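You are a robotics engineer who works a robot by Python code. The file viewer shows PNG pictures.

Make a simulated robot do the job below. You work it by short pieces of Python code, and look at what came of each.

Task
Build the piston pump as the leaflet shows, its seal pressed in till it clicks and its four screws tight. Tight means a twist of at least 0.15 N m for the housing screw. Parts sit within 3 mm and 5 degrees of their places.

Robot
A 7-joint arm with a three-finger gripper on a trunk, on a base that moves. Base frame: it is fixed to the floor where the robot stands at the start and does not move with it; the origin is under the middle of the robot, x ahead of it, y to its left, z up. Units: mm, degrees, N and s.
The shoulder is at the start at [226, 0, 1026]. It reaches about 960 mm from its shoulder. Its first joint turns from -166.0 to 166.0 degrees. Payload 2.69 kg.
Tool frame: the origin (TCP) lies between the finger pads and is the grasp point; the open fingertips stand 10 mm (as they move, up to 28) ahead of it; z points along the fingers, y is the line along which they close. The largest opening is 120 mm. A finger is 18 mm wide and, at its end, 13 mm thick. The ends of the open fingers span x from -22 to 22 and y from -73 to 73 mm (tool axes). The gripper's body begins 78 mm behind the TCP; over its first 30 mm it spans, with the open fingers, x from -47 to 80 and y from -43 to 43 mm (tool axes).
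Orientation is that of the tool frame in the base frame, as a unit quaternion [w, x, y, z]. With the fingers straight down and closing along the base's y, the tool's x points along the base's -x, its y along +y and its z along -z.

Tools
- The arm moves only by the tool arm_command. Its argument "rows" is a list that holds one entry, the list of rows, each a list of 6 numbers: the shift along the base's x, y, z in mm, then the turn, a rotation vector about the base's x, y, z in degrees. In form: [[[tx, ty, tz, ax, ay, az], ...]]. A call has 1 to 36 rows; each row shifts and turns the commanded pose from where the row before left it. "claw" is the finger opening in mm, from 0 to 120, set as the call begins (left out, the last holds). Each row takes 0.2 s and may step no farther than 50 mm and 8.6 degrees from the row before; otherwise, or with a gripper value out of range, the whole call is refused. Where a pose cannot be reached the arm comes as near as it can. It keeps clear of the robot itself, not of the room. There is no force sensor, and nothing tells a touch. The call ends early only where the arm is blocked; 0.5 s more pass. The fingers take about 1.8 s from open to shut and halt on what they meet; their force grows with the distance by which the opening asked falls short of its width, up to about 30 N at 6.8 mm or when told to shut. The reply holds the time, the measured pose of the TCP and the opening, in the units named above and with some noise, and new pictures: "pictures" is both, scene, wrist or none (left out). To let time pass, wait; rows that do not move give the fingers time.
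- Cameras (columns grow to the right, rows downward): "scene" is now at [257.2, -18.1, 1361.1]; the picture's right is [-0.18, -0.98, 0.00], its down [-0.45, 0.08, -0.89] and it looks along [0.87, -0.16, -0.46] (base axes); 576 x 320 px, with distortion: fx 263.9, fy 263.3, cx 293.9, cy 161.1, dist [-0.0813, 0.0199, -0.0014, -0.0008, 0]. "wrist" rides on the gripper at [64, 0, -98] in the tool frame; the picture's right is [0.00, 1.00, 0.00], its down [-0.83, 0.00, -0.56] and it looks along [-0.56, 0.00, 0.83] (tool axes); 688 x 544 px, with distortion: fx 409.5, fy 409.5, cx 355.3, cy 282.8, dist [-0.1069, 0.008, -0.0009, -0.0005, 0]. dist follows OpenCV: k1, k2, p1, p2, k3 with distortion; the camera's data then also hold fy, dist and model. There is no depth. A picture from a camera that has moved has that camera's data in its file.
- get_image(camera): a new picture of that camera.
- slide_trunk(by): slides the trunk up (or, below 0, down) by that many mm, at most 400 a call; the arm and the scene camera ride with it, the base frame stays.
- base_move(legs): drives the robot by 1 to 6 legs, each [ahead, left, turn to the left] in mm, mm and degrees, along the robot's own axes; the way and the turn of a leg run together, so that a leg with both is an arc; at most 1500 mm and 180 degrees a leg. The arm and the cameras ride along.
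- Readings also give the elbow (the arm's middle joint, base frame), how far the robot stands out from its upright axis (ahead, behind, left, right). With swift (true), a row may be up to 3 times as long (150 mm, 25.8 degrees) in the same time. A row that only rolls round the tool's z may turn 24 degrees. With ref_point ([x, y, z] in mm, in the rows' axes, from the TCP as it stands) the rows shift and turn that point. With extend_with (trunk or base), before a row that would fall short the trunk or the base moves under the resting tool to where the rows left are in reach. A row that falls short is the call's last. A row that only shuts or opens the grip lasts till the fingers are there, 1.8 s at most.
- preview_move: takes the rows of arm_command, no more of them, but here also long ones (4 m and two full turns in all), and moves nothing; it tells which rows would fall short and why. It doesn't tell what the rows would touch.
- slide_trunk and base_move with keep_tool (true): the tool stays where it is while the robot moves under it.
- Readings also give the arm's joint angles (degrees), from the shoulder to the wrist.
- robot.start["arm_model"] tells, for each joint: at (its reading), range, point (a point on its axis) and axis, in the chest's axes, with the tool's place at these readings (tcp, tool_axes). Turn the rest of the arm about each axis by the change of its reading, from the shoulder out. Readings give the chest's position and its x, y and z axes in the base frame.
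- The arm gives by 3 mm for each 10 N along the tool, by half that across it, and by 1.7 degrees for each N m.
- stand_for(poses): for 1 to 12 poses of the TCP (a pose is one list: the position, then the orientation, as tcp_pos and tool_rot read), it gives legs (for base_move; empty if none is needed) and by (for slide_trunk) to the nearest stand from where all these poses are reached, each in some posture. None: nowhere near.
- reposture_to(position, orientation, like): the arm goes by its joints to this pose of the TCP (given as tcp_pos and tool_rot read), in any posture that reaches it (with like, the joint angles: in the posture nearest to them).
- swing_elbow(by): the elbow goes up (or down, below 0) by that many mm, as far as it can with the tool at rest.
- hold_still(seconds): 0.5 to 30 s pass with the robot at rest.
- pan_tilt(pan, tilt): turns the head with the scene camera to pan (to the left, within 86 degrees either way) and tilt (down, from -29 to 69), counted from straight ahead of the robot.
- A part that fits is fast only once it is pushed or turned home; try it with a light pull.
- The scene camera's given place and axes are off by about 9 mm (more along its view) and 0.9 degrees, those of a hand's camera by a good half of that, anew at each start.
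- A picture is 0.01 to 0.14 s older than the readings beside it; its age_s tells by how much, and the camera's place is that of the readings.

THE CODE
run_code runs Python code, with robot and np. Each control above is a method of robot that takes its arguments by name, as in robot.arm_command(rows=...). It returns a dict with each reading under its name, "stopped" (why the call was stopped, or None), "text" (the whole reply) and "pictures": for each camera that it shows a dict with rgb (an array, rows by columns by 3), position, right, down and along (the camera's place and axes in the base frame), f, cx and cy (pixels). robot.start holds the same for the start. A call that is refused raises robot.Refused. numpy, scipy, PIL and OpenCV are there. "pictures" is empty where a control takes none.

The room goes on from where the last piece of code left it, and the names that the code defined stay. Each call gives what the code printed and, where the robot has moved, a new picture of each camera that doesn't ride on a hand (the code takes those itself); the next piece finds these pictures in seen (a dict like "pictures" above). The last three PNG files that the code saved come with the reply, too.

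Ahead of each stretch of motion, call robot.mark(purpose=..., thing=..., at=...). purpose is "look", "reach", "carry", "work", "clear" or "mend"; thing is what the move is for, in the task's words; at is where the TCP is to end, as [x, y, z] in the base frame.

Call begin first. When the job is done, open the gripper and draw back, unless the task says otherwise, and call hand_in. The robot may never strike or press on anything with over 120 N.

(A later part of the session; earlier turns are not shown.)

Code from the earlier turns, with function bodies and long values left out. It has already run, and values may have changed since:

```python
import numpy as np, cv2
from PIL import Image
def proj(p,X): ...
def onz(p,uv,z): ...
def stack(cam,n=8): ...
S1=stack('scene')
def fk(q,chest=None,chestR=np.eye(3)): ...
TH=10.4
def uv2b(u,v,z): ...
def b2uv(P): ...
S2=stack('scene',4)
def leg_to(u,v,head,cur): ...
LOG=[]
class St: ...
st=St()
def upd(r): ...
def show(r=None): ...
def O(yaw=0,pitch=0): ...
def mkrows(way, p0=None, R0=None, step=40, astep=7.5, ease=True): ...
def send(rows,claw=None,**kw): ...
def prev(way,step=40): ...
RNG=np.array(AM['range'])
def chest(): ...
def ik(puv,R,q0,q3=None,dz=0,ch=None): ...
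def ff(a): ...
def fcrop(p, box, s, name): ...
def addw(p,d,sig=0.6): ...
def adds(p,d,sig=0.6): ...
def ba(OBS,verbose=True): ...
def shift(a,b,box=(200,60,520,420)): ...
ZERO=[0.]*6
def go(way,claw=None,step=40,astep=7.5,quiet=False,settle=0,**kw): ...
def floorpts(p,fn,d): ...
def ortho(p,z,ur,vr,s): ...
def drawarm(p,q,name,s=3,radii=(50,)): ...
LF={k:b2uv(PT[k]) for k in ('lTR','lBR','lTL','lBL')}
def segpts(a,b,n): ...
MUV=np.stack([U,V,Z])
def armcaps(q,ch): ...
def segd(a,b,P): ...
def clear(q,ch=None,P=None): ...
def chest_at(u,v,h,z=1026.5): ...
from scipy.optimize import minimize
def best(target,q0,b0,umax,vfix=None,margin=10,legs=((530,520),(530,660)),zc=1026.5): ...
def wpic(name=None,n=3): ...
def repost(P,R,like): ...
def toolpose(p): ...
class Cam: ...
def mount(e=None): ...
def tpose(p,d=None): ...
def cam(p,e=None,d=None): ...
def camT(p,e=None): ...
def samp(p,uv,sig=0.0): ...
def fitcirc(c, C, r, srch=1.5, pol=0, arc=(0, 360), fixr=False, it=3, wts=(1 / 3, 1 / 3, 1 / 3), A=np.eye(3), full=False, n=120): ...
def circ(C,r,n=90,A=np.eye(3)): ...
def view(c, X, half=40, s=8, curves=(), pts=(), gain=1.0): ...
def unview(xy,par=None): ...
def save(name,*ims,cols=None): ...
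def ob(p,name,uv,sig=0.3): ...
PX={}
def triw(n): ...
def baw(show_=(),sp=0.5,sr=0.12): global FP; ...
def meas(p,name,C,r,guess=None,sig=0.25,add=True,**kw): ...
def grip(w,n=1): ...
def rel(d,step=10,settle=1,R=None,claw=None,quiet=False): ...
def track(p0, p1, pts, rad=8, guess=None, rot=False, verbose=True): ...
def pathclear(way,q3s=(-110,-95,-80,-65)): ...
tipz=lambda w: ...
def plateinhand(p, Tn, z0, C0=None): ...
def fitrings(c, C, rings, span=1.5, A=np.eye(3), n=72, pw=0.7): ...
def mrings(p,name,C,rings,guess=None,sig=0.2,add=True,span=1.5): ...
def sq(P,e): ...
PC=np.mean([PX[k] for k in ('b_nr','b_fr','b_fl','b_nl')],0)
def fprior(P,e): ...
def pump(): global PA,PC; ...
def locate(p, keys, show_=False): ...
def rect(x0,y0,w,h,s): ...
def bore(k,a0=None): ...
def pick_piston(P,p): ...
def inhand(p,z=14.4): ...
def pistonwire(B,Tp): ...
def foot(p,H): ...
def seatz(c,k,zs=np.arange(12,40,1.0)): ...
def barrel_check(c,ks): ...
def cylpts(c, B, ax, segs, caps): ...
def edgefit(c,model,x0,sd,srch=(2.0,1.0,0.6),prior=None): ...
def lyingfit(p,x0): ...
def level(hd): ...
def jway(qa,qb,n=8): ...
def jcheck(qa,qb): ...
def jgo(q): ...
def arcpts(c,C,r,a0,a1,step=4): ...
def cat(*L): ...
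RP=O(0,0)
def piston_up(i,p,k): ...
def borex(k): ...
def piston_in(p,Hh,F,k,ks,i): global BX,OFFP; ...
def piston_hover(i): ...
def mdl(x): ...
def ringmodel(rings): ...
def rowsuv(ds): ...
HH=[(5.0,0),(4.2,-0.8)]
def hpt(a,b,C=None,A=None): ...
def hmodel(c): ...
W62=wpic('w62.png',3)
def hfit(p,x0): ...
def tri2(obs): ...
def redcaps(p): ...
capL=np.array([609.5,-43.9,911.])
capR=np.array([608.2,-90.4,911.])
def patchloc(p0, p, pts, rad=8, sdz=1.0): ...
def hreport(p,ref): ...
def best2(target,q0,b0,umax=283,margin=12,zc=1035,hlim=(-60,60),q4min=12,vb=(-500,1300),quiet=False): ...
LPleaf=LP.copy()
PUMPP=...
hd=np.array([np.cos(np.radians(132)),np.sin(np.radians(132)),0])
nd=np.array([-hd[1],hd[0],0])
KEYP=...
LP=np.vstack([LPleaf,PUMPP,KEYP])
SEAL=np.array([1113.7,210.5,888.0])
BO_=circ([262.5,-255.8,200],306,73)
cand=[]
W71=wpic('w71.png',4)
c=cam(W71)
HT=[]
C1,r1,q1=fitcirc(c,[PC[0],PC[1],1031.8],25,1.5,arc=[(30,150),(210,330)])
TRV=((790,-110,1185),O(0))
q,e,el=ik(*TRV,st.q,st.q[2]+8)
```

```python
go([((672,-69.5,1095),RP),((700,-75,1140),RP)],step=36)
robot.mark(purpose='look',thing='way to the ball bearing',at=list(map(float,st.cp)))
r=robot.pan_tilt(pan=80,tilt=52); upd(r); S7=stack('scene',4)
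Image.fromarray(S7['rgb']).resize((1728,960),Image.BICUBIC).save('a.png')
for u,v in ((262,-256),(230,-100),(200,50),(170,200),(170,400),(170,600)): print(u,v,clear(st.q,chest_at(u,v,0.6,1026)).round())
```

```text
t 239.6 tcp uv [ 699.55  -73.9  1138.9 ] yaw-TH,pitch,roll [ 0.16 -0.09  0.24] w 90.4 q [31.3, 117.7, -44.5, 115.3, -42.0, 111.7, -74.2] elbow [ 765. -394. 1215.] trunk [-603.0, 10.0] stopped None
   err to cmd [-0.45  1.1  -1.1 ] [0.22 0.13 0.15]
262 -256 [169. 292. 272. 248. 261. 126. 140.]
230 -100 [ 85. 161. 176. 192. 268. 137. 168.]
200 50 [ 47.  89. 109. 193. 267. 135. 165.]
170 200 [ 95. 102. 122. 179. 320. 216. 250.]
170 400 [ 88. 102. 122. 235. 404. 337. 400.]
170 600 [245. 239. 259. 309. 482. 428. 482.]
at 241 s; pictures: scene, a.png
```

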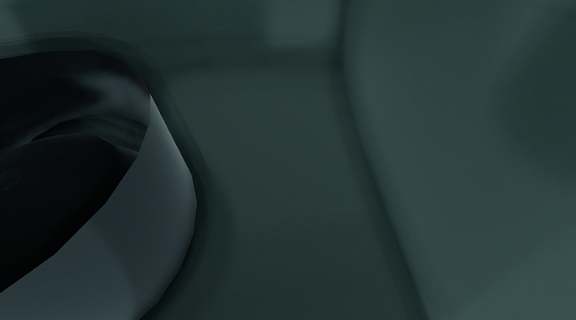

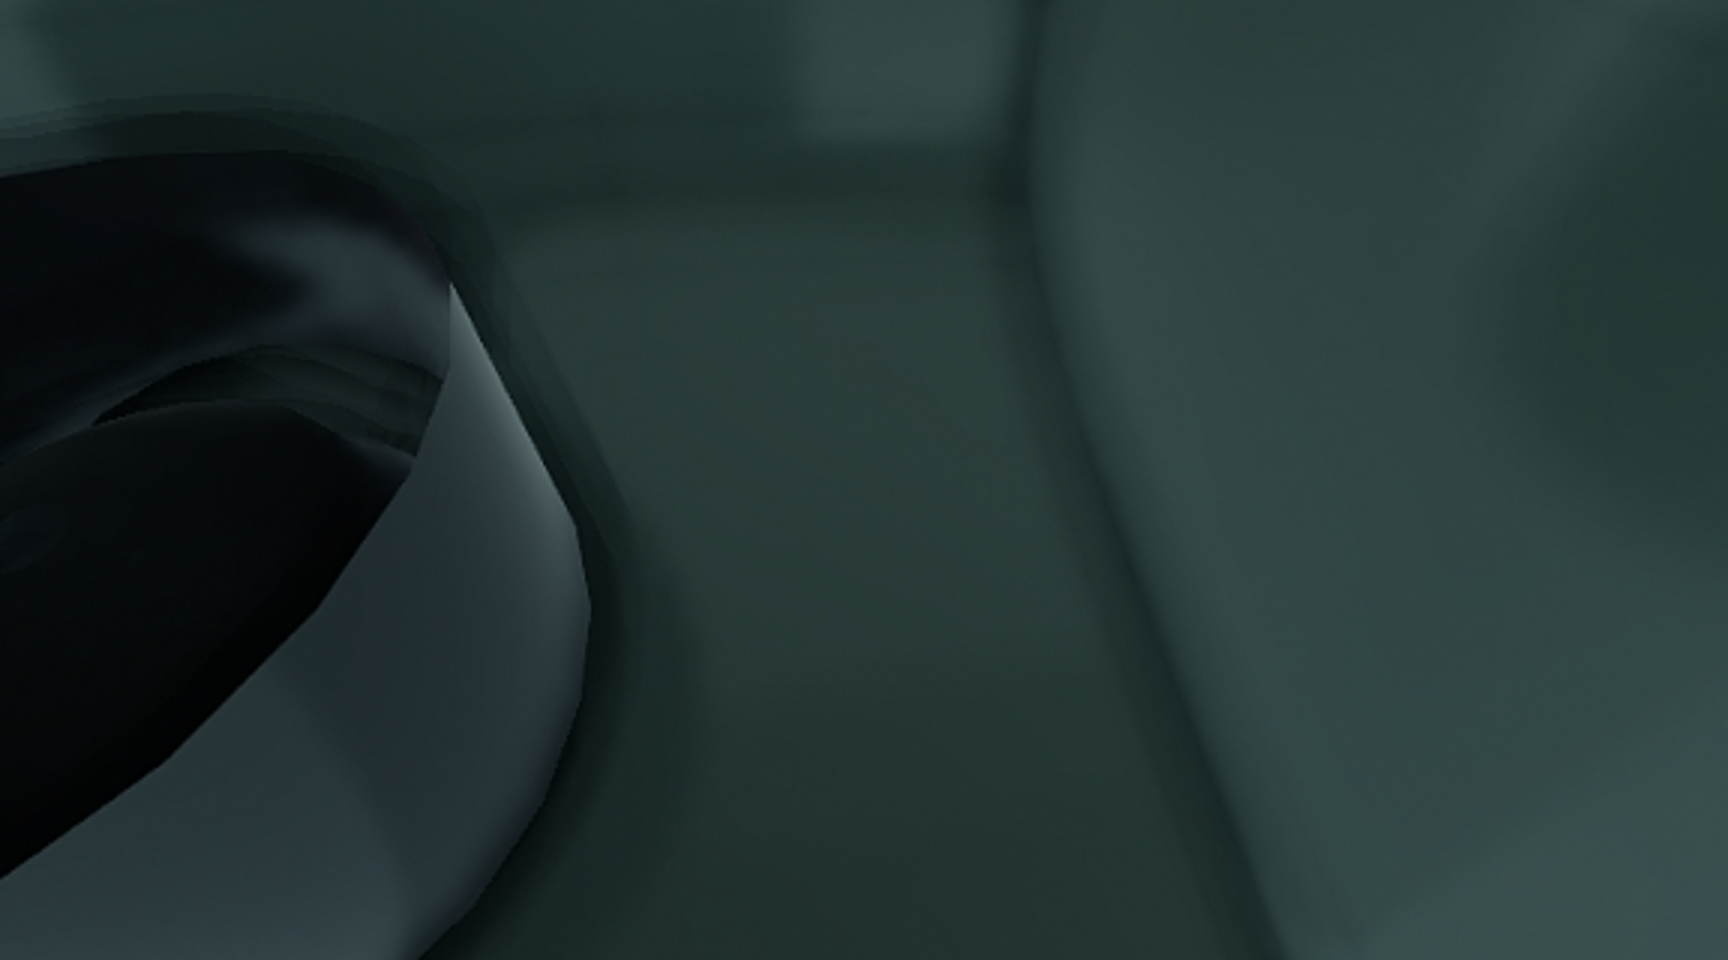

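```python
r=robot.pan_tilt(pan=48,tilt=42); upd(r); S7=stack('scene',4)
im=cv2.resize(S7['rgb'],None,fx=3,fy=3,interpolation=cv2.INTER_CUBIC)
im=(255*(im/255.)**0.7).astype(np.uint8)
for u in (-140,170,480):
    for v in range(200,1500,200):
        X=uv2b(u,v,0); d=(X-S7['position'])/np.linalg.norm(X-S7['position'])
        if d@S7['along']>0.55:
            a=proj(S7,X)*3+1; cv2.circle(im,(int(a[0]),int(a[1])),4,(255,0,0),-1); cv2.putText(im,f'{u},{v}',(int(a[0])+5,int(a[1])),0,0.5,(255,255,0),1)
Image.fromarray(im).save('a.png')
```

```text
at 243 s; pictures: scene, a.png
```

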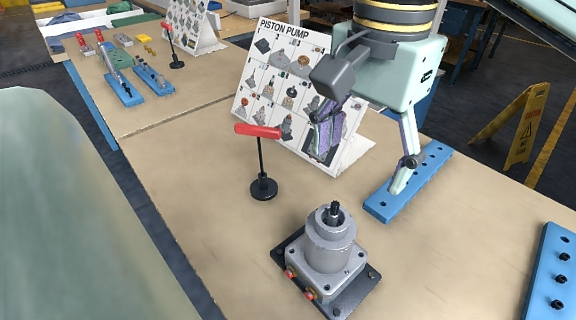

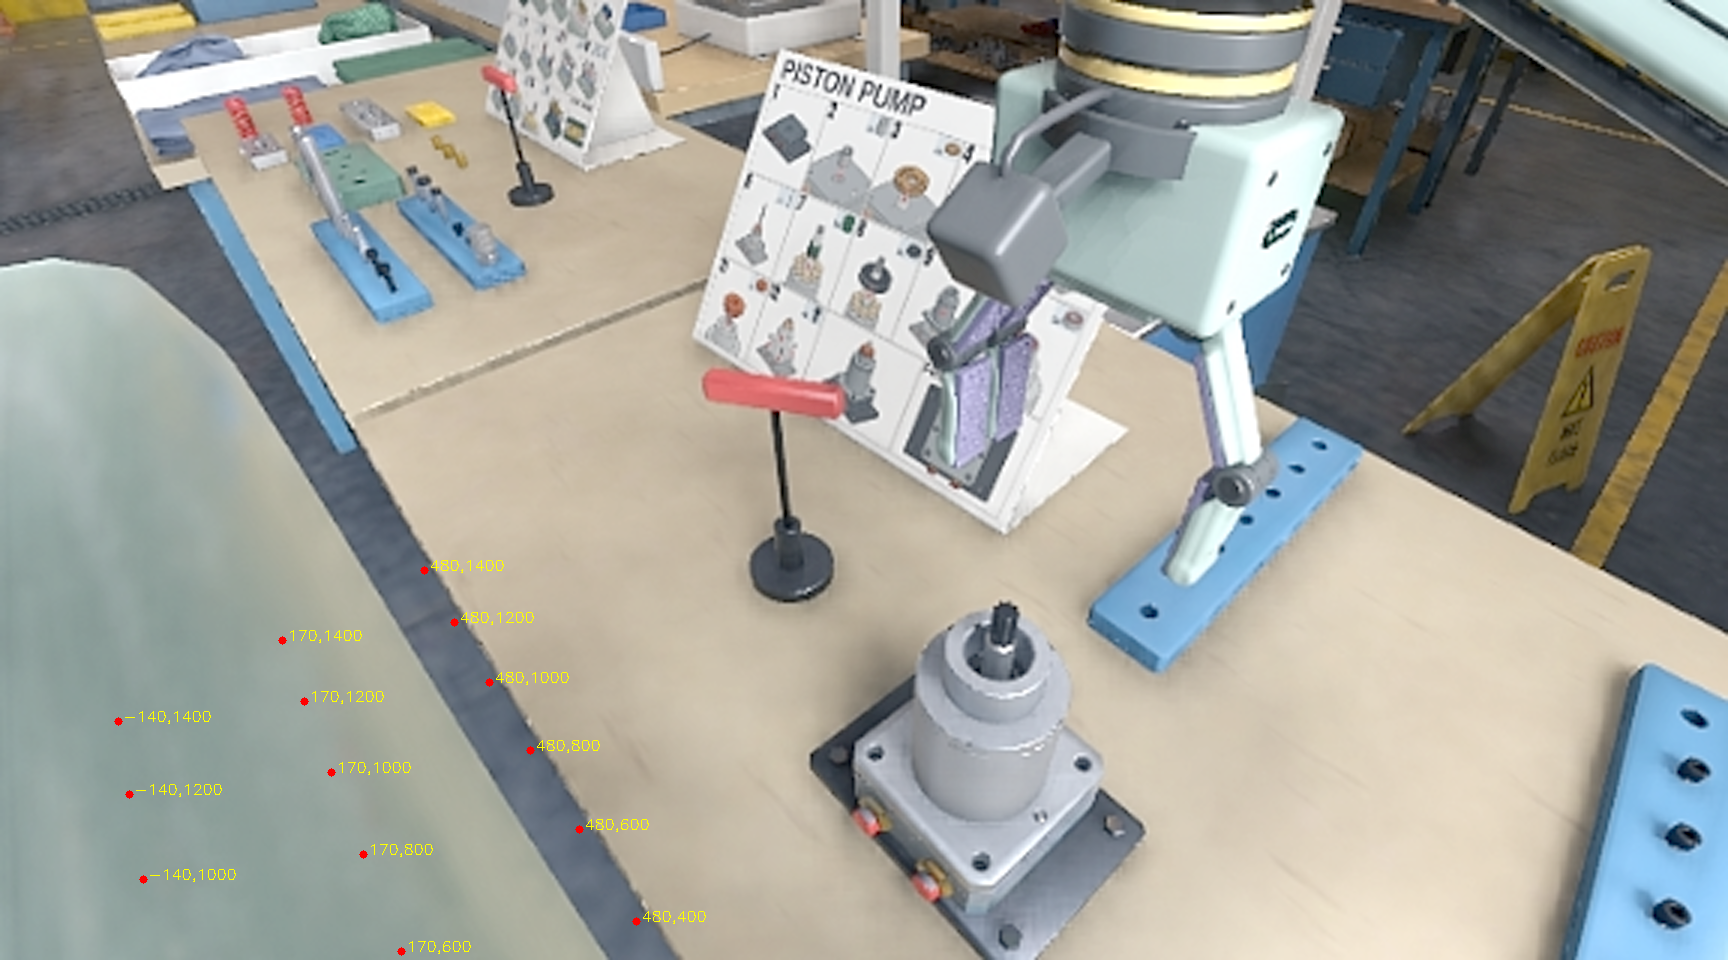

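```python
def up(p,x0,y0,x1,y1,s=6,g=0.7):
    im=cv2.resize(p['rgb'][y0:y1,x0:x1],None,fx=s,fy=s,interpolation=cv2.INTER_CUBIC); return (255*(im/255.)**g).astype(np.uint8)
save('a.png',up(S7,30,30,180,190),up(S1,0,160,150,320))
save('b.png',up(S2,0,0,300,200,3),up(robot.start['pictures']['scene'],0,100,300,320,3))
for z in (880,840,780,500,200,0):
    print(z,[b2uv(onz(S7,np.array(a)/3,z)).round() for a in ((338,452),(357,446),(190,188),(212,182))])
print('edge',[b2uv(onz(S7,np.array(a)/3,880)).round() for a in ((355,418),(180,122),(680,958))], b2uv(S7['position']))
```

```text
880 [array([467., 560., 880.]), array([483., 557., 880.]), array([ 452., 1479.,  880.]), array([ 485., 1482.,  880.])]
840 [array([466., 626., 840.]), array([484., 623., 840.]), array([ 450., 1625.,  840.]), array([ 485., 1628.,  840.])]
780 [array([464., 724., 780.]), array([484., 721., 780.]), array([ 446., 1844.,  780.]), array([ 486., 1848.,  780.])]
500 [array([ 455., 1183.,  500.]), array([ 486., 1178.,  500.]), array([ 428., 2867.,  500.]), array([ 488., 2872.,  500.])]
200 [array([ 446., 1675.,  200.]), array([ 487., 1667.,  200.]), array([ 409., 3962.,  200.]), array([ 491., 3969.,  200.])]
0 [array([ 440., 2002.,    0.]), array([ 488., 1994.,    0.]), array([ 397., 4692.,    0.]), array([ 492., 4700.,    0.])]
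edge [array([494., 606., 880.]), array([ 486., 1929.,  880.]), array([489., -19., 880.])] [ 480.92 -187.7  1336.5 ]
at 243 s; pictures: a.png, b.png
```

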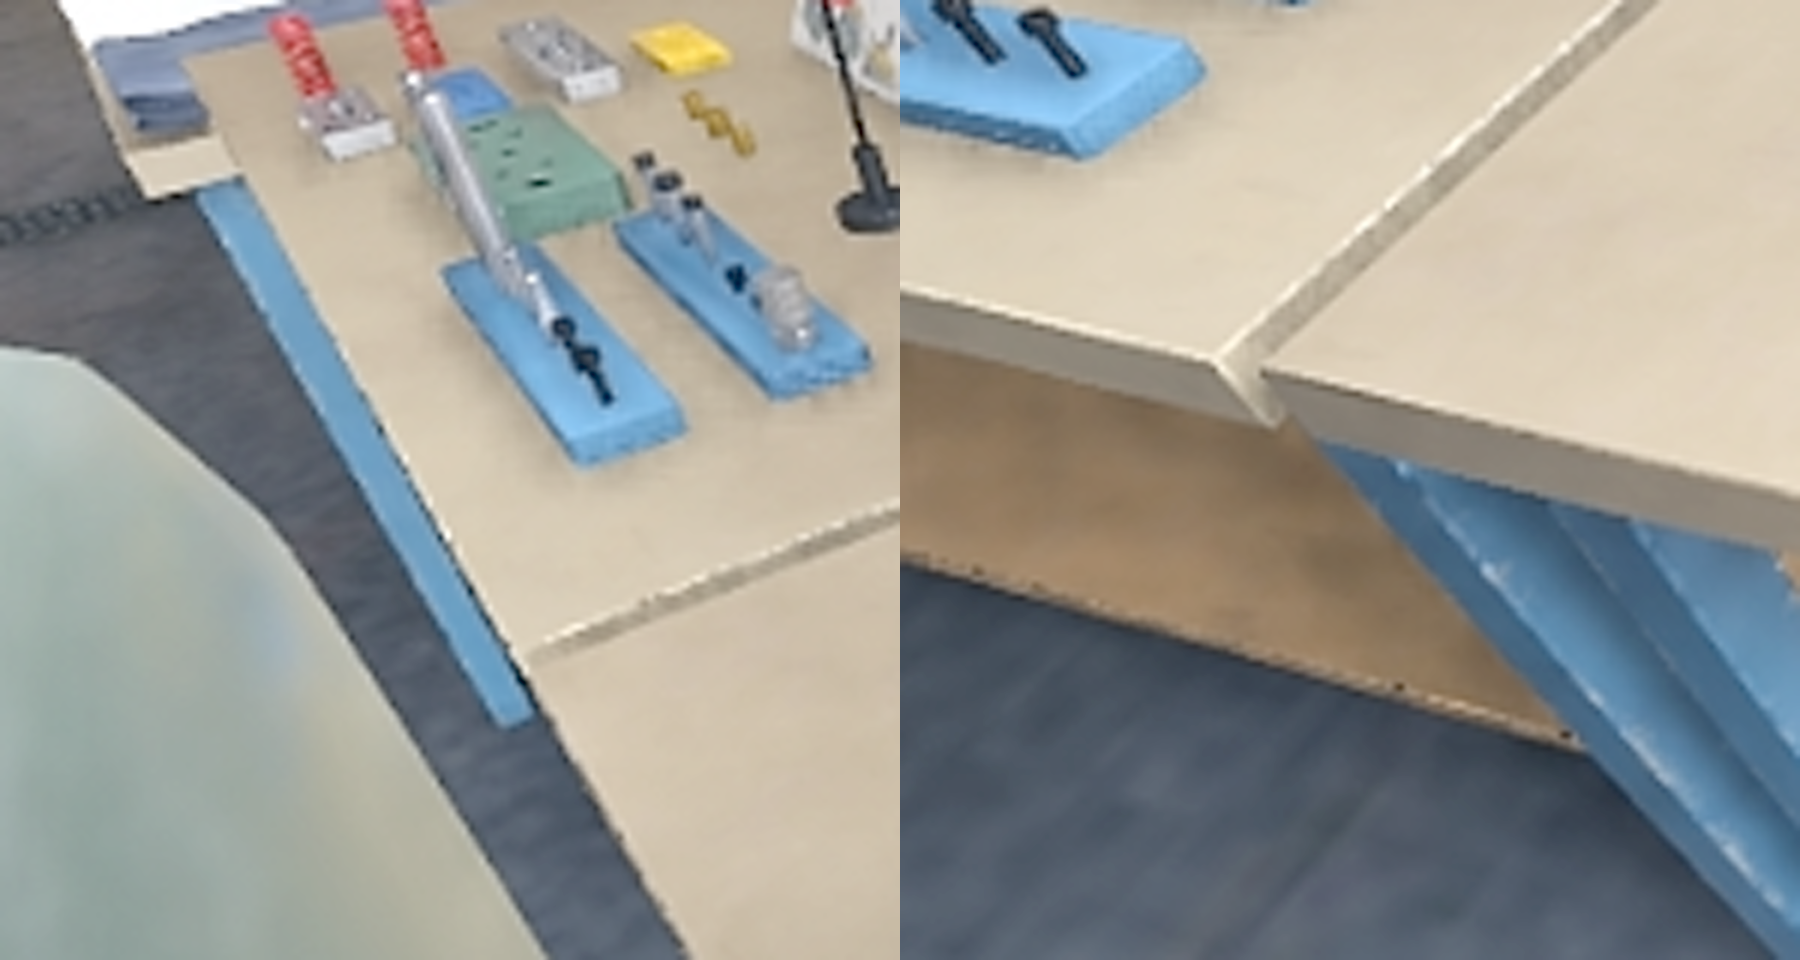

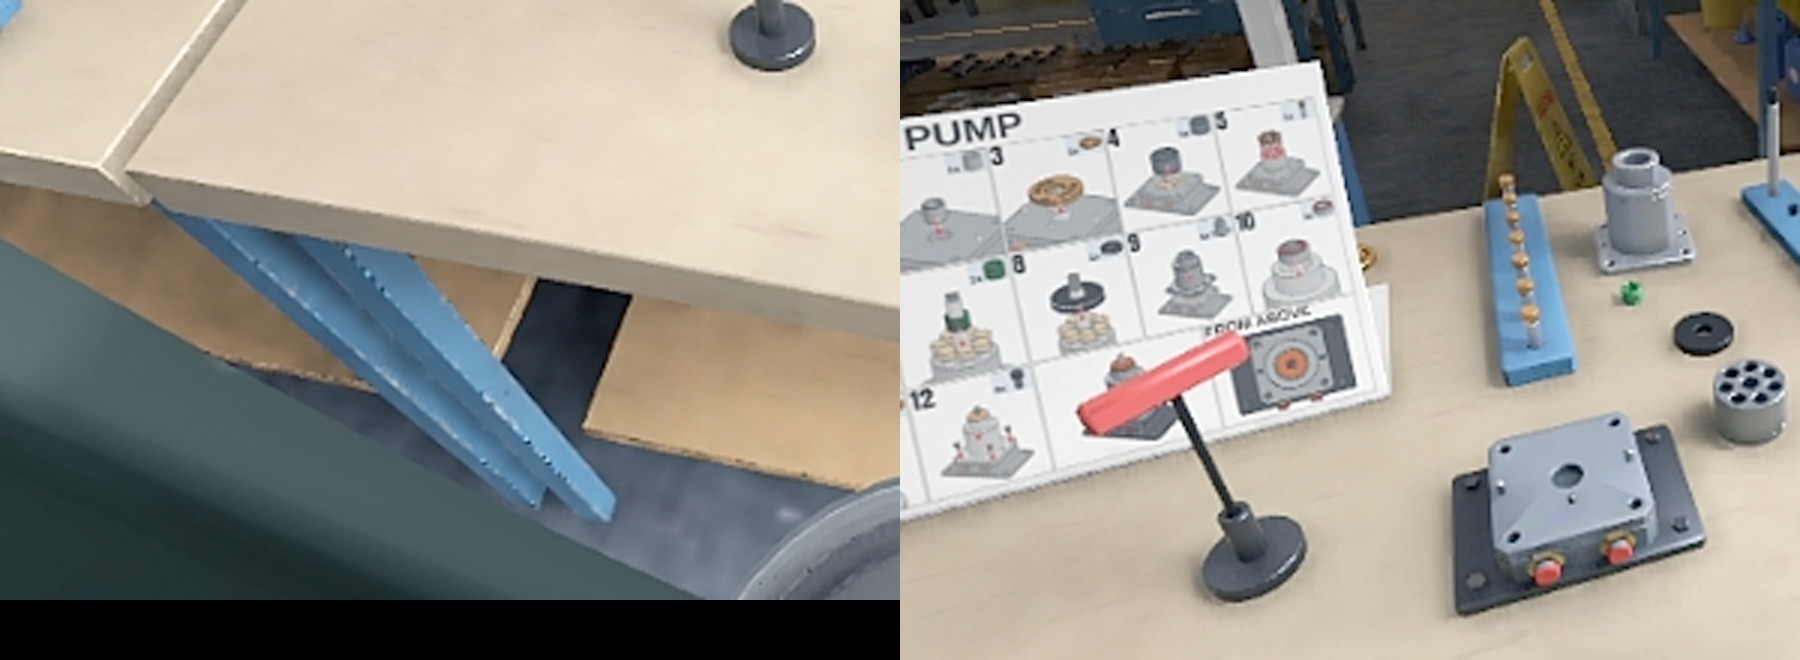

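```python
robot.mark(purpose='reach',thing='ball bearing',at=list(map(float,uv2b(1152,404,910))))
r=robot.pan_tilt(pan=-10,tilt=36); upd(r)
cur=st.r['robot x, y, heading']; print(cur,b2uv([cur[0],cur[1],0]))
l1=leg_to(172,260,TH,cur); c1=list(uv2b(172,260,0)[:2])+[TH]
l2=leg_to(172,800,TH,c1); print(l1,l2)
r=robot.base_move(legs=[l1,l2]); upd(r); st.cp=st.p.copy(); st.cR=st.R
cur=st.r['robot x, y, heading']; print(cur,b2uv([cur[0],cur[1],0]),cur[2]-TH,r['stopped']); show()
S8=stack('scene',5); Image.fromarray(S8['rgb']).resize((1728,960),Image.BICUBIC).save('a.png')
W72=wpic('w72.png',2)
```

```text
[304.8, -204.4, 11.0] [ 262.89 -256.06    0.  ]
[-88.19153430856748, 516.5354503705722, -0.5999999999999996] [-6.824003184620145e-15, 540.0, 0.0]
[25.1, 808.9, 10.1] [170.71 791.08   0.  ] -0.3000000000000007 None
t 253.2 tcp uv [ 611.68  968.49 1138.6 ] yaw-TH,pitch,roll [-0.53 -0.09  0.24] w 90.4 q [31.2, 117.7, -44.6, 115.3, -42.0, 111.7, -74.1] elbow [ 676.  649. 1216.] trunk [-604.0, 9.0] stopped None
at 253 s; pictures: scene, a.png, w72.png
```

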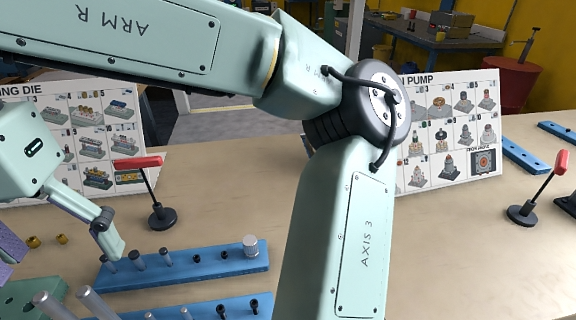

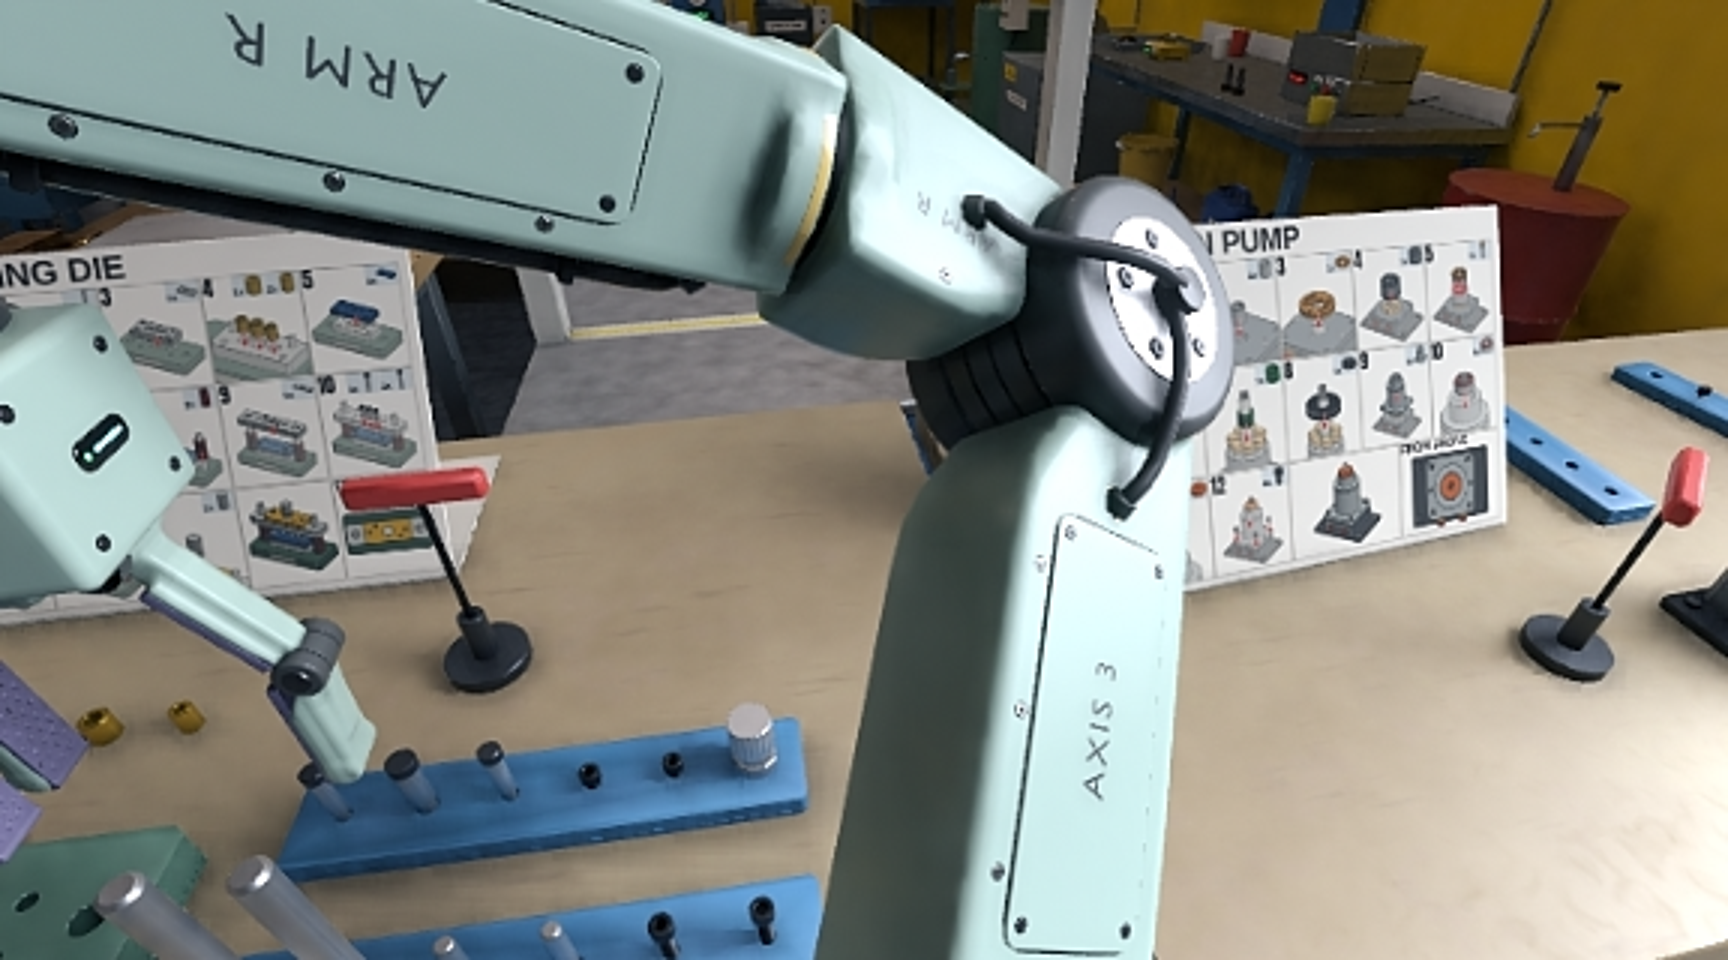

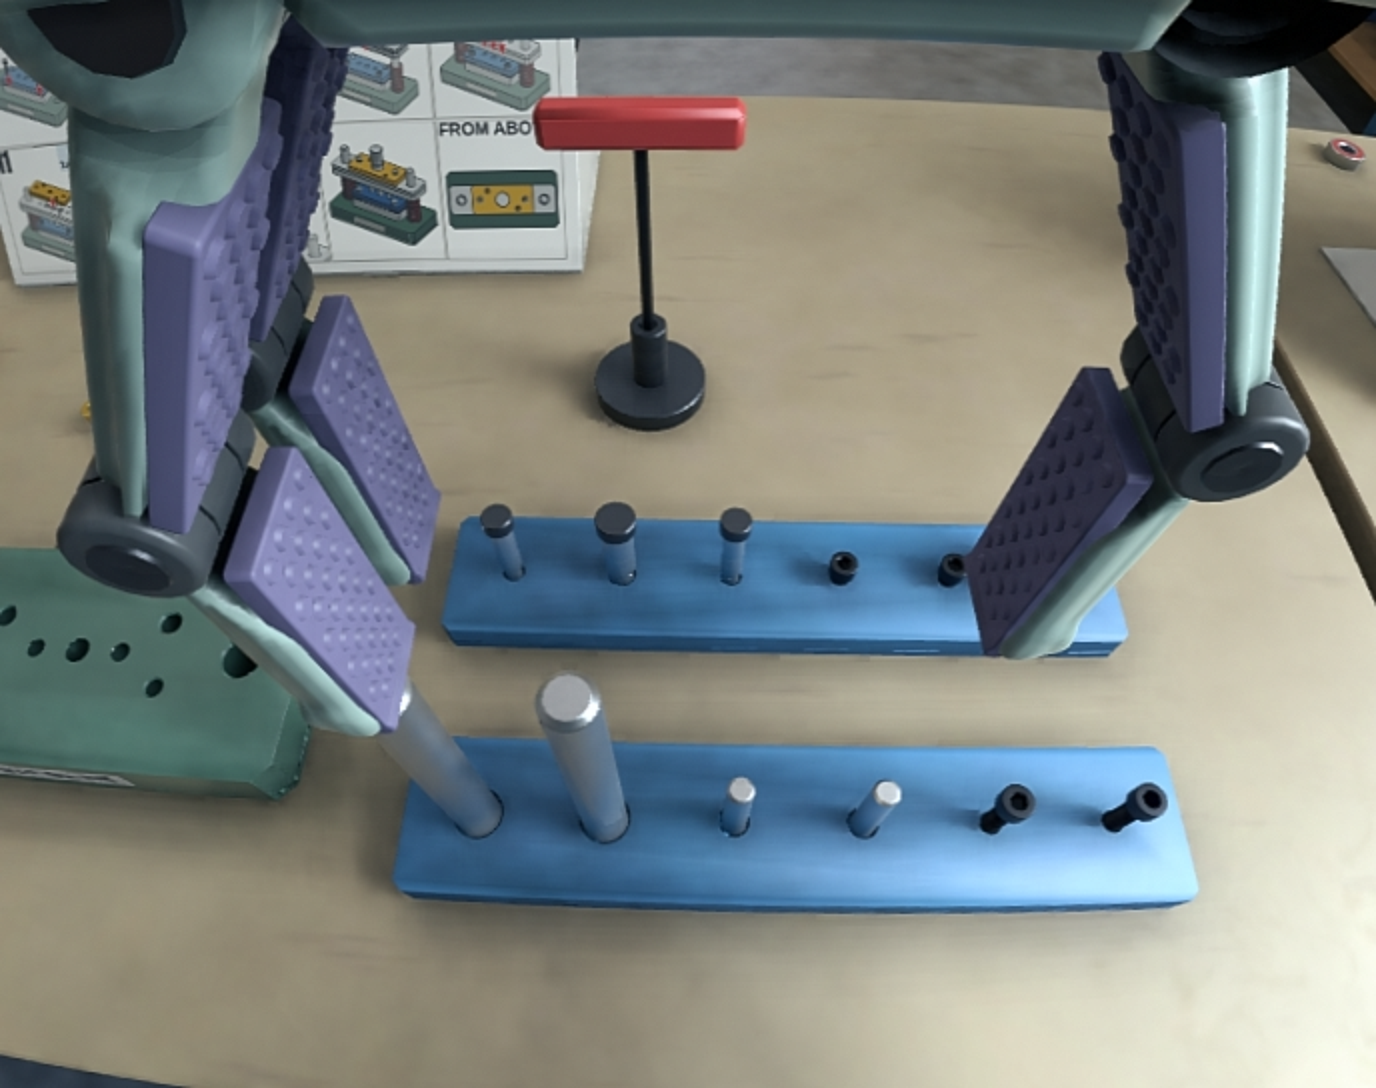

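```python
c=cam(W72)
print('bearing',c.on(ff((1347,149)),891.5),'foot corner',c.on(ff((1322,248)),881))
for k,(a,z) in dict(rack1_nr=((1197,893),895),rack1_nl=((398,885),895),rack2_nr=((1127,638),895),screw=((1115,822),895),post=((606,823),895),kst=((650,378),890),leafBR=((581,270),880)).items(): print(k,c.on(ff(a),z).round())
def height(c,base,top):
    zs=np.arange(880,1150,0.5); P=c.on(ff(base),895); uvp=c.proj(np.c_[np.full_like(zs,P[0]),np.full_like(zs,P[1]),zs]); return zs[np.linalg.norm(uvp-ff(top),axis=1).argmin()]
print('post top',height(c,(606,823),(568,698)),'screw top',height(c,(1115,822),(1149,798)))
print('key ends',c.on(ff((535,110)),1056),c.on(ff((745,110)),1056))
for k,a in dict(TR=(1497,206),BR=(1505,522)).items():
    X=uv2b(*LF['l'+k]); print(k,(proj(S8,X)+.5)*3-.5,a)
print('key stand',(proj(S8,uv2b(708.4,147.5,890))+.5)*3-.5,(1568,643))
print('TL',(proj(S8,uv2b(*LF['lTL']))+.5)*3-.5,'BL',(proj(S8,uv2b(*LF['lBL']))+.5)*3-.5)
```

```text
bearing [1149.98  404.74  891.5 ] foot corner [1025.18  490.55  881.  ]
rack1_nr [595. 763. 895.]
rack1_nl [ 604. 1083.  895.]
rack2_nr [709. 761. 895.]
screw [625. 790. 895.]
post [ 629. 1001.  895.]
kst [879. 986. 890.]
leafBR [ 988. 1033.  880.]
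post top 1032.0 screw top 926.0
key ends [ 876.39 1028.93 1056.  ] [ 873.29  941.44 1056.  ]
TR [1528.2   215.52] (1497, 206)
BR [1535.54  539.64] (1505, 522)
key stand [1601.22  662.39] (1568, 643)
TL [1109.73  240.44] BL [1146.69  615.2 ]
at 253 s; pictures: none, as the robot has not moved
```

```python
cur=st.r['robot x, y, heading']; l3=leg_to(277,892,TH-22,cur); print(l3)
r=robot.base_move(legs=[l3]); upd(r); st.cp=st.p.copy(); st.cR=st.R
cur=st.r['robot x, y, heading']; print(cur,b2uv([cur[0],cur[1],0]),cur[2]-TH,r['stopped']); show()
S9=stack('scene',5)
W73=wpic('w73.png',3)
```

```text
[85.27713182063918, 120.28701660780591, -21.7]
[115.6, 925.9, -11.3] [280.84 889.82   0.  ] -21.700000000000003 None
t 255.0 tcp uv [ 754.35  898.28 1140.6 ] yaw-TH,pitch,roll [-22.11   0.09   0.24] w 90.4 q [31.3, 117.7, -44.5, 115.3, -42.1, 111.7, -74.1] elbow [ 696.  578. 1212.] trunk [-604.0, 9.0] stopped None
at 255 s; pictures: scene, w73.png
```

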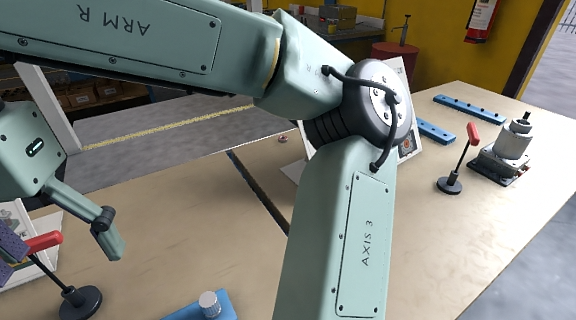

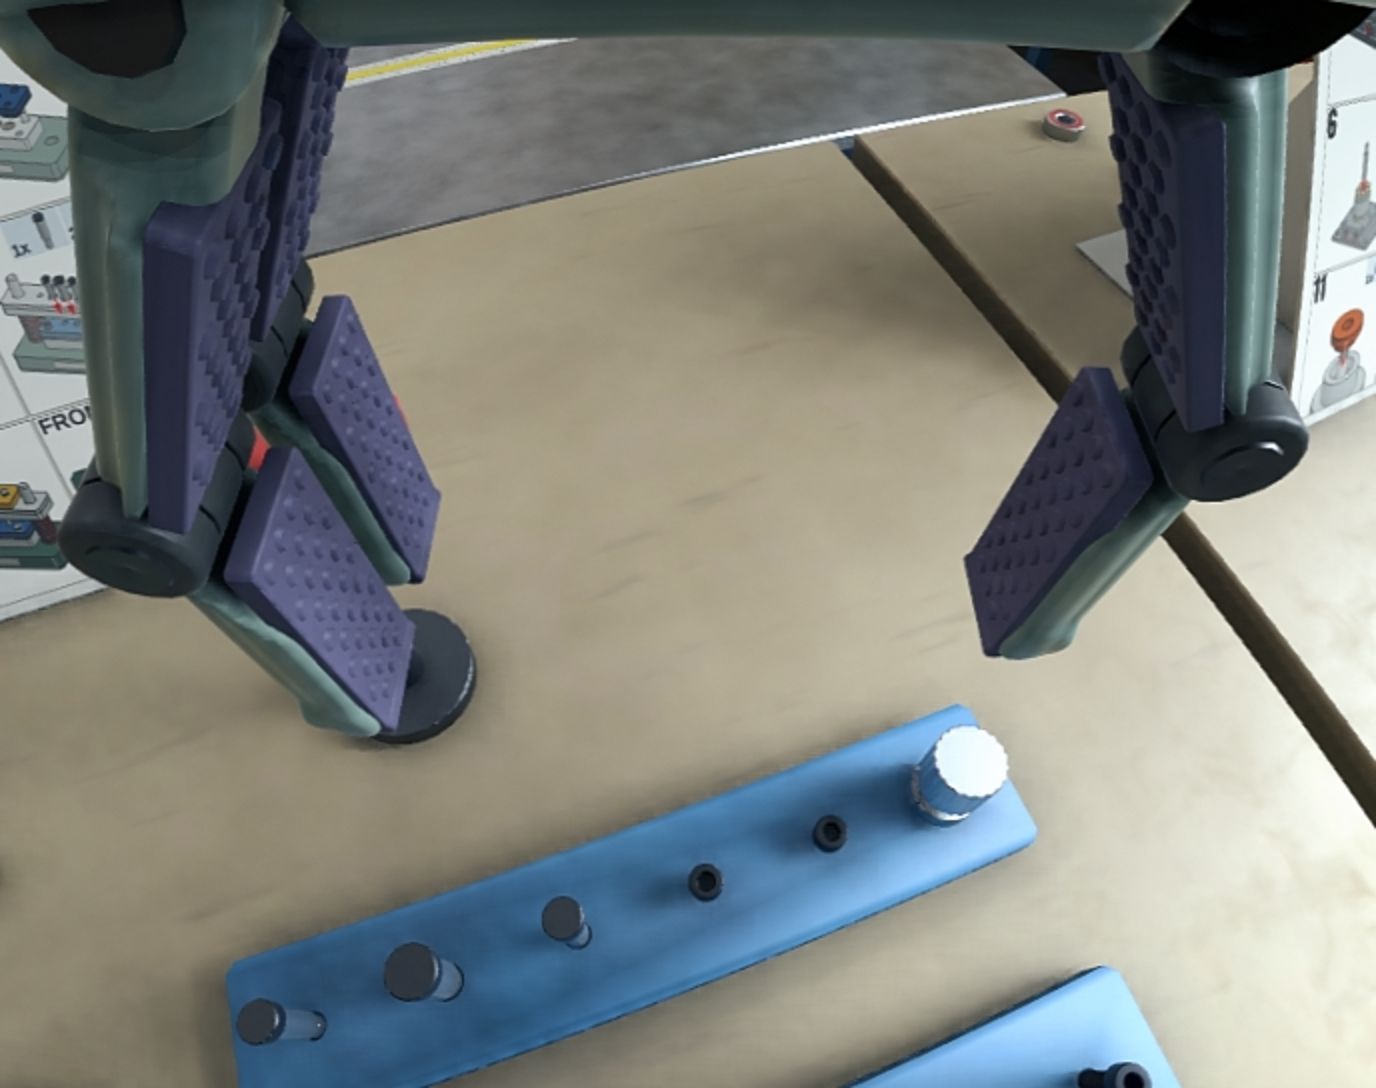

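```python
c=cam(W73)
BRm=c.on(ff((1065,118)),891.5); print('bearing',BRm,'foot corner',c.on(ff((1076,243)),881))
c2=cam(W72)
print('tri bearing',tri2([(W72,(1347,149)),(W73,(1065,118))]),'foot',tri2([(W72,(1322,248)),(W73,(1076,243))]))
edge=np.array([LF['lBL']+f*(LF['lTL']-LF['lBL']) for f in np.linspace(0,1,40)])
save('a.png',view(c,ff((1240,240)),(110,130),4,[edge],pts=[BRm],gain=1.3),view(c,BRm,(22,26),20,[circ(BRm,16,40),circ(BRm-[0,0,11.5],16,40)],gain=1.3))
CH=chest()
def solve(target,q0,margin=12,q4min=18,yawfix=None):
    def tipT(q): t,T,_=fk(q,*CH); return MUV@(t+T[:,2]*24),MUV@T
    cons=[dict(type='eq',fun=lambda q:(tipT(q)[0]-target)/10),dict(type='ineq',fun=lambda q:(clear(q,CH)[:6]-margin)/10)]
    bnd=[tuple(r_+np.array([3,-3])) for r_ in RNG]; bnd[3]=(q4min,145)
    s=minimize(lambda q:(1+tipT(q)[1][2,2])*100,q0,constraints=cons,bounds=bnd,method='SLSQP',options=dict(maxiter=400)); q=s.x; t,T=tipT(q); z=T[:,2]
    print(s.success,'err',np.linalg.norm(t-target).round(1),'lean',np.degrees(np.arccos(-z[2])).round(1),'dir',np.degrees(np.arctan2(z[1],z[0])).round(),'q',q.round(),'clr',clear(q,CH).round(),'elbow',armcaps(q,CH)[1][0].round(),'wrist',armcaps(q,CH)[4][0].round()); return q
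for q4m in (18,24,30):
    qL=solve(np.r_[BRm[:2],884],[0,94,66,22,111,87,0],q4min=q4m)
qR=solve(np.r_[BRm[:2],884],[13,88,-32,22,-161,94,0],q4min=22)
qR=solve(np.r_[BRm[:2],884],[13,106,-140,22,-50,75,0],q4min=22)
```

```text
bearing [1158.64  398.75  891.5 ] foot corner [1031.38  486.62  881.  ]
tri bearing [1179.68  375.79  875.14] foot [1043.83  471.04  867.44]
True err 0.0 lean 16.3 dir -47.0 q [ -0.  95.  65.  19. 110.  86.   0.] clr [208. 129.  67.  12.  70.  70. 147.] elbow [ 812.  648. 1070.] wrist [1109.  452. 1133.]
True err 0.0 lean 16.5 dir -41.0 q [ -2.  93.  60.  24. 117.  88.   1.] clr [209. 131.  68.  12.  63.  63. 142.] elbow [ 817.  657. 1061.] wrist [1103.  447. 1133.]
True err 0.0 lean 17.5 dir -35.0 q [ -5.  93.  67.  30. 112.  86.   0.] clr [219. 140.  77.  12.  55.  55. 137.] elbow [ 824.  671. 1057.] wrist [1095.  443. 1131.]
True err 0.0 lean 20.4 dir -68.0 q [  11.   89.  -32.   22. -161.   93.   -0.] clr [170. 111.  34.  12.  87.  87. 161.] elbow [ 803.  628. 1048.] wrist [1125.  483. 1127.]
True err 0.0 lean 23.0 dir -75.0 q [  11.  107. -144.   22.  -54.   76.   -0.] clr [215. 136.  62.  12.  96.  96. 167.] elbow [ 800.  637. 1102.] wrist [1132.  496. 1123.]
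at 255 s; pictures: a.png
```

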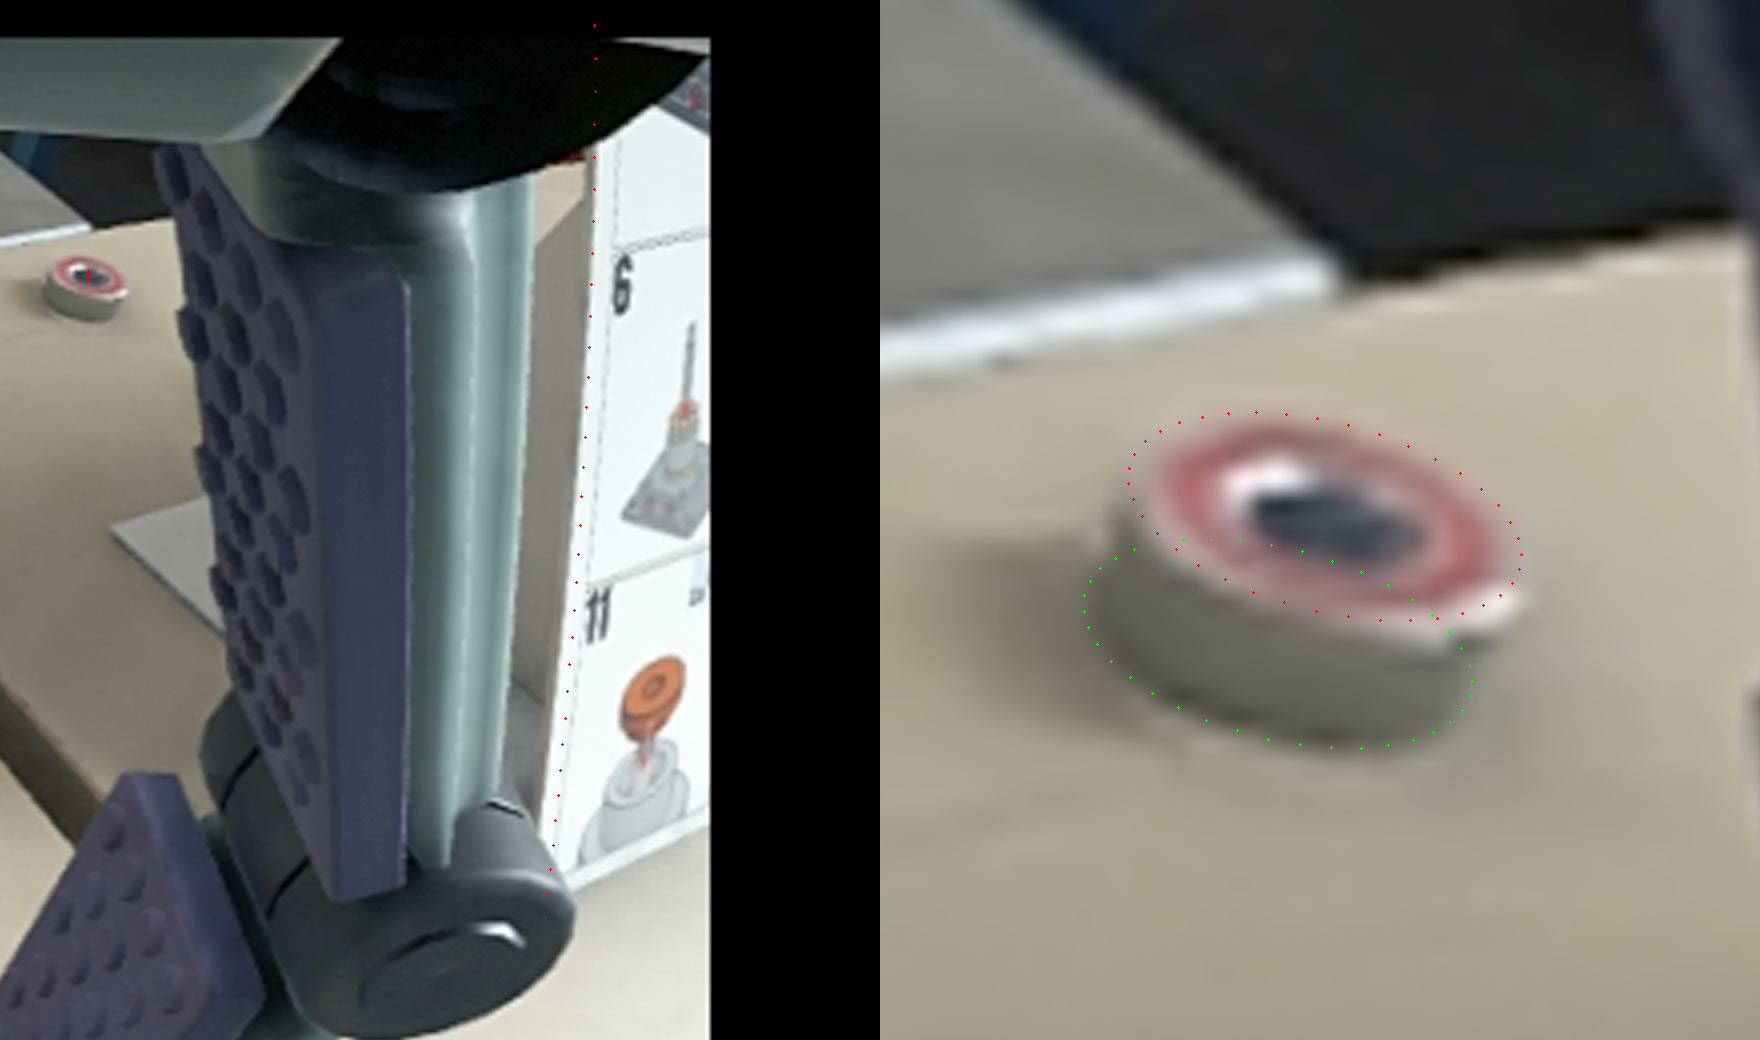

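```python
def solve2(target,q0,q3,margin=12,q4min=18,pr=True):
    def tipT(q): t,T,_=fk(q,*CH); return MUV@(t+T[:,2]*24),MUV@T
    cons=[dict(type='eq',fun=lambda q:(tipT(q)[0]-target)/10),dict(type='ineq',fun=lambda q:(clear(q,CH)[:6]-margin)/10)]
    bnd=[tuple(r_+np.array([2,-2])) for r_ in RNG]; bnd[3]=(q4min,145); bnd[2]=(q3,q3); q0=np.array(q0,float); q0[2]=q3
    s=minimize(lambda q:(1+tipT(q)[1][2,2])*100,q0,constraints=cons,bounds=bnd,method='SLSQP',options=dict(maxiter=400)); q=s.x; t,T=tipT(q); z=T[:,2]
    if pr: print(s.success,'err',np.linalg.norm(t-target).round(1),'lean',np.degrees(np.arccos(min(1,-z[2]))).round(1),'dir',np.degrees(np.arctan2(z[1],z[0])).round(),'q',q.round(),'clr',clear(q,CH).round(),'elbow',armcaps(q,CH)[1][0].round(),'wrist',armcaps(q,CH)[4][0].round())
    return q
BRT=np.r_[1157.5,399.2,884]
for q4m in (12,24):
    for q3 in (-32,-45,-60,-80,-100,-120,-144):
        solve2(BRT,[13,95,q3,22,-192-q3,85,0],q3,q4min=q4m,margin=10)
for q4 in range(2,40,4):
    t,T,pts=fk([0,90,-70,q4,0,0,0]); print(q4,np.linalg.norm(pts[5]-pts[1]).round(1),end='; ')
```

```text
True err 0.0 lean 18.7 dir -67.0 q [   9.   93.  -32.   12. -160.   89.   -1.] clr [182. 127.  44.  10.  86.  86. 160.] elbow [ 807.  641. 1076.] wrist [1124.  476. 1130.]
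True err 0.0 lean 19.3 dir -69.0 q [  10.   94.  -45.   12. -147.   89.   -0.] clr [182. 128.  43.  10.  89.  89. 161.] elbow [ 808.  642. 1076.] wrist [1126.  479. 1129.]
True err 0.0 lean 20.0 dir -71.0 q [  11.   95.  -60.   12. -133.   88.   -0.] clr [183. 129.  43.  10.  91.  91. 162.] elbow [ 809.  644. 1076.] wrist [1128.  483. 1128.]
True err 0.0 lean 20.6 dir -73.0 q [  11.   97.  -80.   12. -114.   86.   -0.] clr [187. 129.  45.  10.  93.  93. 164.] elbow [ 809.  645. 1076.] wrist [1130.  486. 1127.]
True err 0.0 lean 20.9 dir -73.0 q [  11.   99. -100.   12.  -95.   84.   -0.] clr [192. 130.  49.  10.  94.  94. 164.] elbow [ 810.  646. 1077.] wrist [1131.  488. 1126.]
True err 0.0 lean 20.7 dir -73.0 q [  10.  101. -120.   12.  -75.   82.   -0.] clr [198. 130.  53.  10.  93.  93. 164.] elbow [ 810.  646. 1078.] wrist [1131.  487. 1127.]
True err 0.0 lean 20.2 dir -71.0 q [   9.  103. -144.   12.  -50.   80.   -0.] clr [205. 130.  59.  10.  92.  92. 163.] elbow [ 809.  645. 1079.] wrist [1129.  484. 1128.]
False err 109.4 lean 32.5 dir -54.0 q [  12.   94.  -32.   24. -162.   86. -118.] clr [179. 123.  45.  -6.  84.  83. 140.] elbow [ 797.  624. 1082.] wrist [1108.  487. 1204.]
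True err 0.0 lean 21.6 dir -72.0 q [  13.   89.  -45.   24. -150.   93.   -0.] clr [169. 108.  30.  10.  90.  90. 163.] elbow [ 800.  622. 1048.] wrist [1127.  490. 1125.]
True err 0.0 lean 23.1 dir -75.0 q [  15.   92.  -60.   24. -137.   91.   -0.] clr [172. 110.  31.  10.  95.  95. 166.] elbow [ 798.  620. 1055.] wrist [1132.  497. 1123.]
True err 0.0 lean 24.5 dir -78.0 q [  15.   96.  -80.   24. -119.   88.   -0.] clr [180. 115.  35.  10.  99.  99. 169.] elbow [ 797.  620. 1067.] wrist [1135.  504. 1120.]
True err 0.0 lean 24.9 dir -79.0 q [  15.  100. -100.   24. -100.   84.   -0.] clr [191. 121.  42.  10. 101. 101. 170.] elbow [ 796.  622. 1081.] wrist [1136.  506. 1119.]
True err 0.0 lean 24.3 dir -78.0 q [  14.  104. -120.   24.  -79.   80.   -0.] clr [203. 129.  51.  10.  99.  99. 169.] elbow [ 796.  626. 1095.] wrist [1135.  503. 1120.]
True err 0.0 lean 22.9 dir -75.0 q [  11.  108. -144.   24.  -53.   75.   -0.] clr [217. 138.  62.  10.  95.  95. 166.] elbow [ 797.  634. 1108.] wrist [1131.  496. 1123.]
2 721.0; 6 722.6; 10 723.3; 14 723.1; 18 722.1; 22 720.2; 26 717.3; 30 713.7; 34 709.1; 38 703.7;
at 255 s; pictures: none, as the robot has not moved
```

```python
def hvec(yaw): return np.array([np.cos(np.radians(yaw)),np.sin(np.radians(yaw)),0])
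def zt(R): return MUV@R.as_matrix()[:,2]
def leanpose(C,yaw,th,xc,h0,ztab=879.7,zc=26.3):
    s,c_=np.sin(np.radians(th)),np.cos(np.radians(th))
    P=np.r_[C[:2],ztab+h0+22*s+28.3*c_]-hvec(yaw)*(-xc*c_+zc*s); return P,O(yaw,th)
def pathq(way,q3s=(-50,-75,-100,-125),q0=None):
    for P,R in way:
        out=[]
        for q3 in q3s:
            q,e,el=ik(P,R,st.q if q0 is None else q0,q3); out.append(f'q3 {q[2]:.0f} q4 {q[3]:.0f} q6 {q[5]:.0f} q7 {q[6]:.0f} e {e:.1f} clr {clear(q).min():.0f}')
        print(np.round(P),' | '.join(out))
PBg,RBg=leanpose(BRT,-73,22.5,6.5,0.7); print(PBg)
way=[((900,790,1120),O(-40,6)),((1060,670,1060),O(-58,15)),((1125,520,995),O(-70,21)),(PBg-55*zt(RBg),RBg),(PBg,RBg)]
pathq(way); prev(way)
c=cam(W73); print('seam',[c.on(ff(a),879.7).round() for a in ((862,137),(1376,790),(838,143),(1376,830))],'back edge',[c.on(ff(a),879.7).round() for a in ((900,128),(1100,92))])
```

```text
[1156.31  403.08  914.96]
[ 900  790 1120] q3 -56 q4 102 q6 115 q7 -85 e 1.8 clr 219 | q3 -64 q4 101 q6 105 q7 -91 e 2.4 clr 274 | q3 -65 q4 100 q6 105 q7 -92 e 7.4 clr 270 | q3 -66 q4 99 q6 106 q7 -92 e 12.5 clr 266
[1060  670 1060] q3 -65 q4 79 q6 115 q7 -95 e 5.1 clr 126 | q3 -75 q4 78 q6 108 q7 -95 e 0.0 clr 149 | q3 -91 q4 77 q6 95 q7 -97 e 2.4 clr 157 | q3 -92 q4 75 q6 96 q7 -98 e 8.8 clr 159
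[1125  520  995] q3 -50 q4 56 q6 115 q7 -114 e 0.0 clr 48 | q3 -75 q4 56 q6 104 q7 -105 e 0.0 clr 46 | q3 -100 q4 56 q6 90 q7 -104 e 0.0 clr 66 | q3 -123 q4 56 q6 80 q7 -107 e 1.2 clr 87
[1150.  423.  966.] q3 -50 q4 26 q6 98 q7 -126 e 0.0 clr 8 | q3 -75 q4 26 q6 93 q7 -123 e 0.0 clr 2 | q3 -100 q4 26 q6 88 q7 -121 e 0.0 clr 6 | q3 -125 q4 26 q6 83 q7 -122 e 0.0 clr 16
[1156.  403.  915.] q3 -50 q4 17 q6 90 q7 -129 e 0.0 clr 12 | q3 -75 q4 17 q6 87 q7 -126 e 0.0 clr 6 | q3 -100 q4 17 q6 84 q7 -125 e 0.0 clr 4 | q3 -125 q4 17 q6 80 q7 -126 e 0.0 clr 5
20 every row is in reach
seam [array([1205.,  561.,  880.]), array([659., 591., 880.]), array([1204.,  584.,  880.]), array([645., 605., 880.])] back edge [array([1206.,  525.,  880.]), array([1201.,  319.,  880.])]
at 255 s; pictures: scene
```

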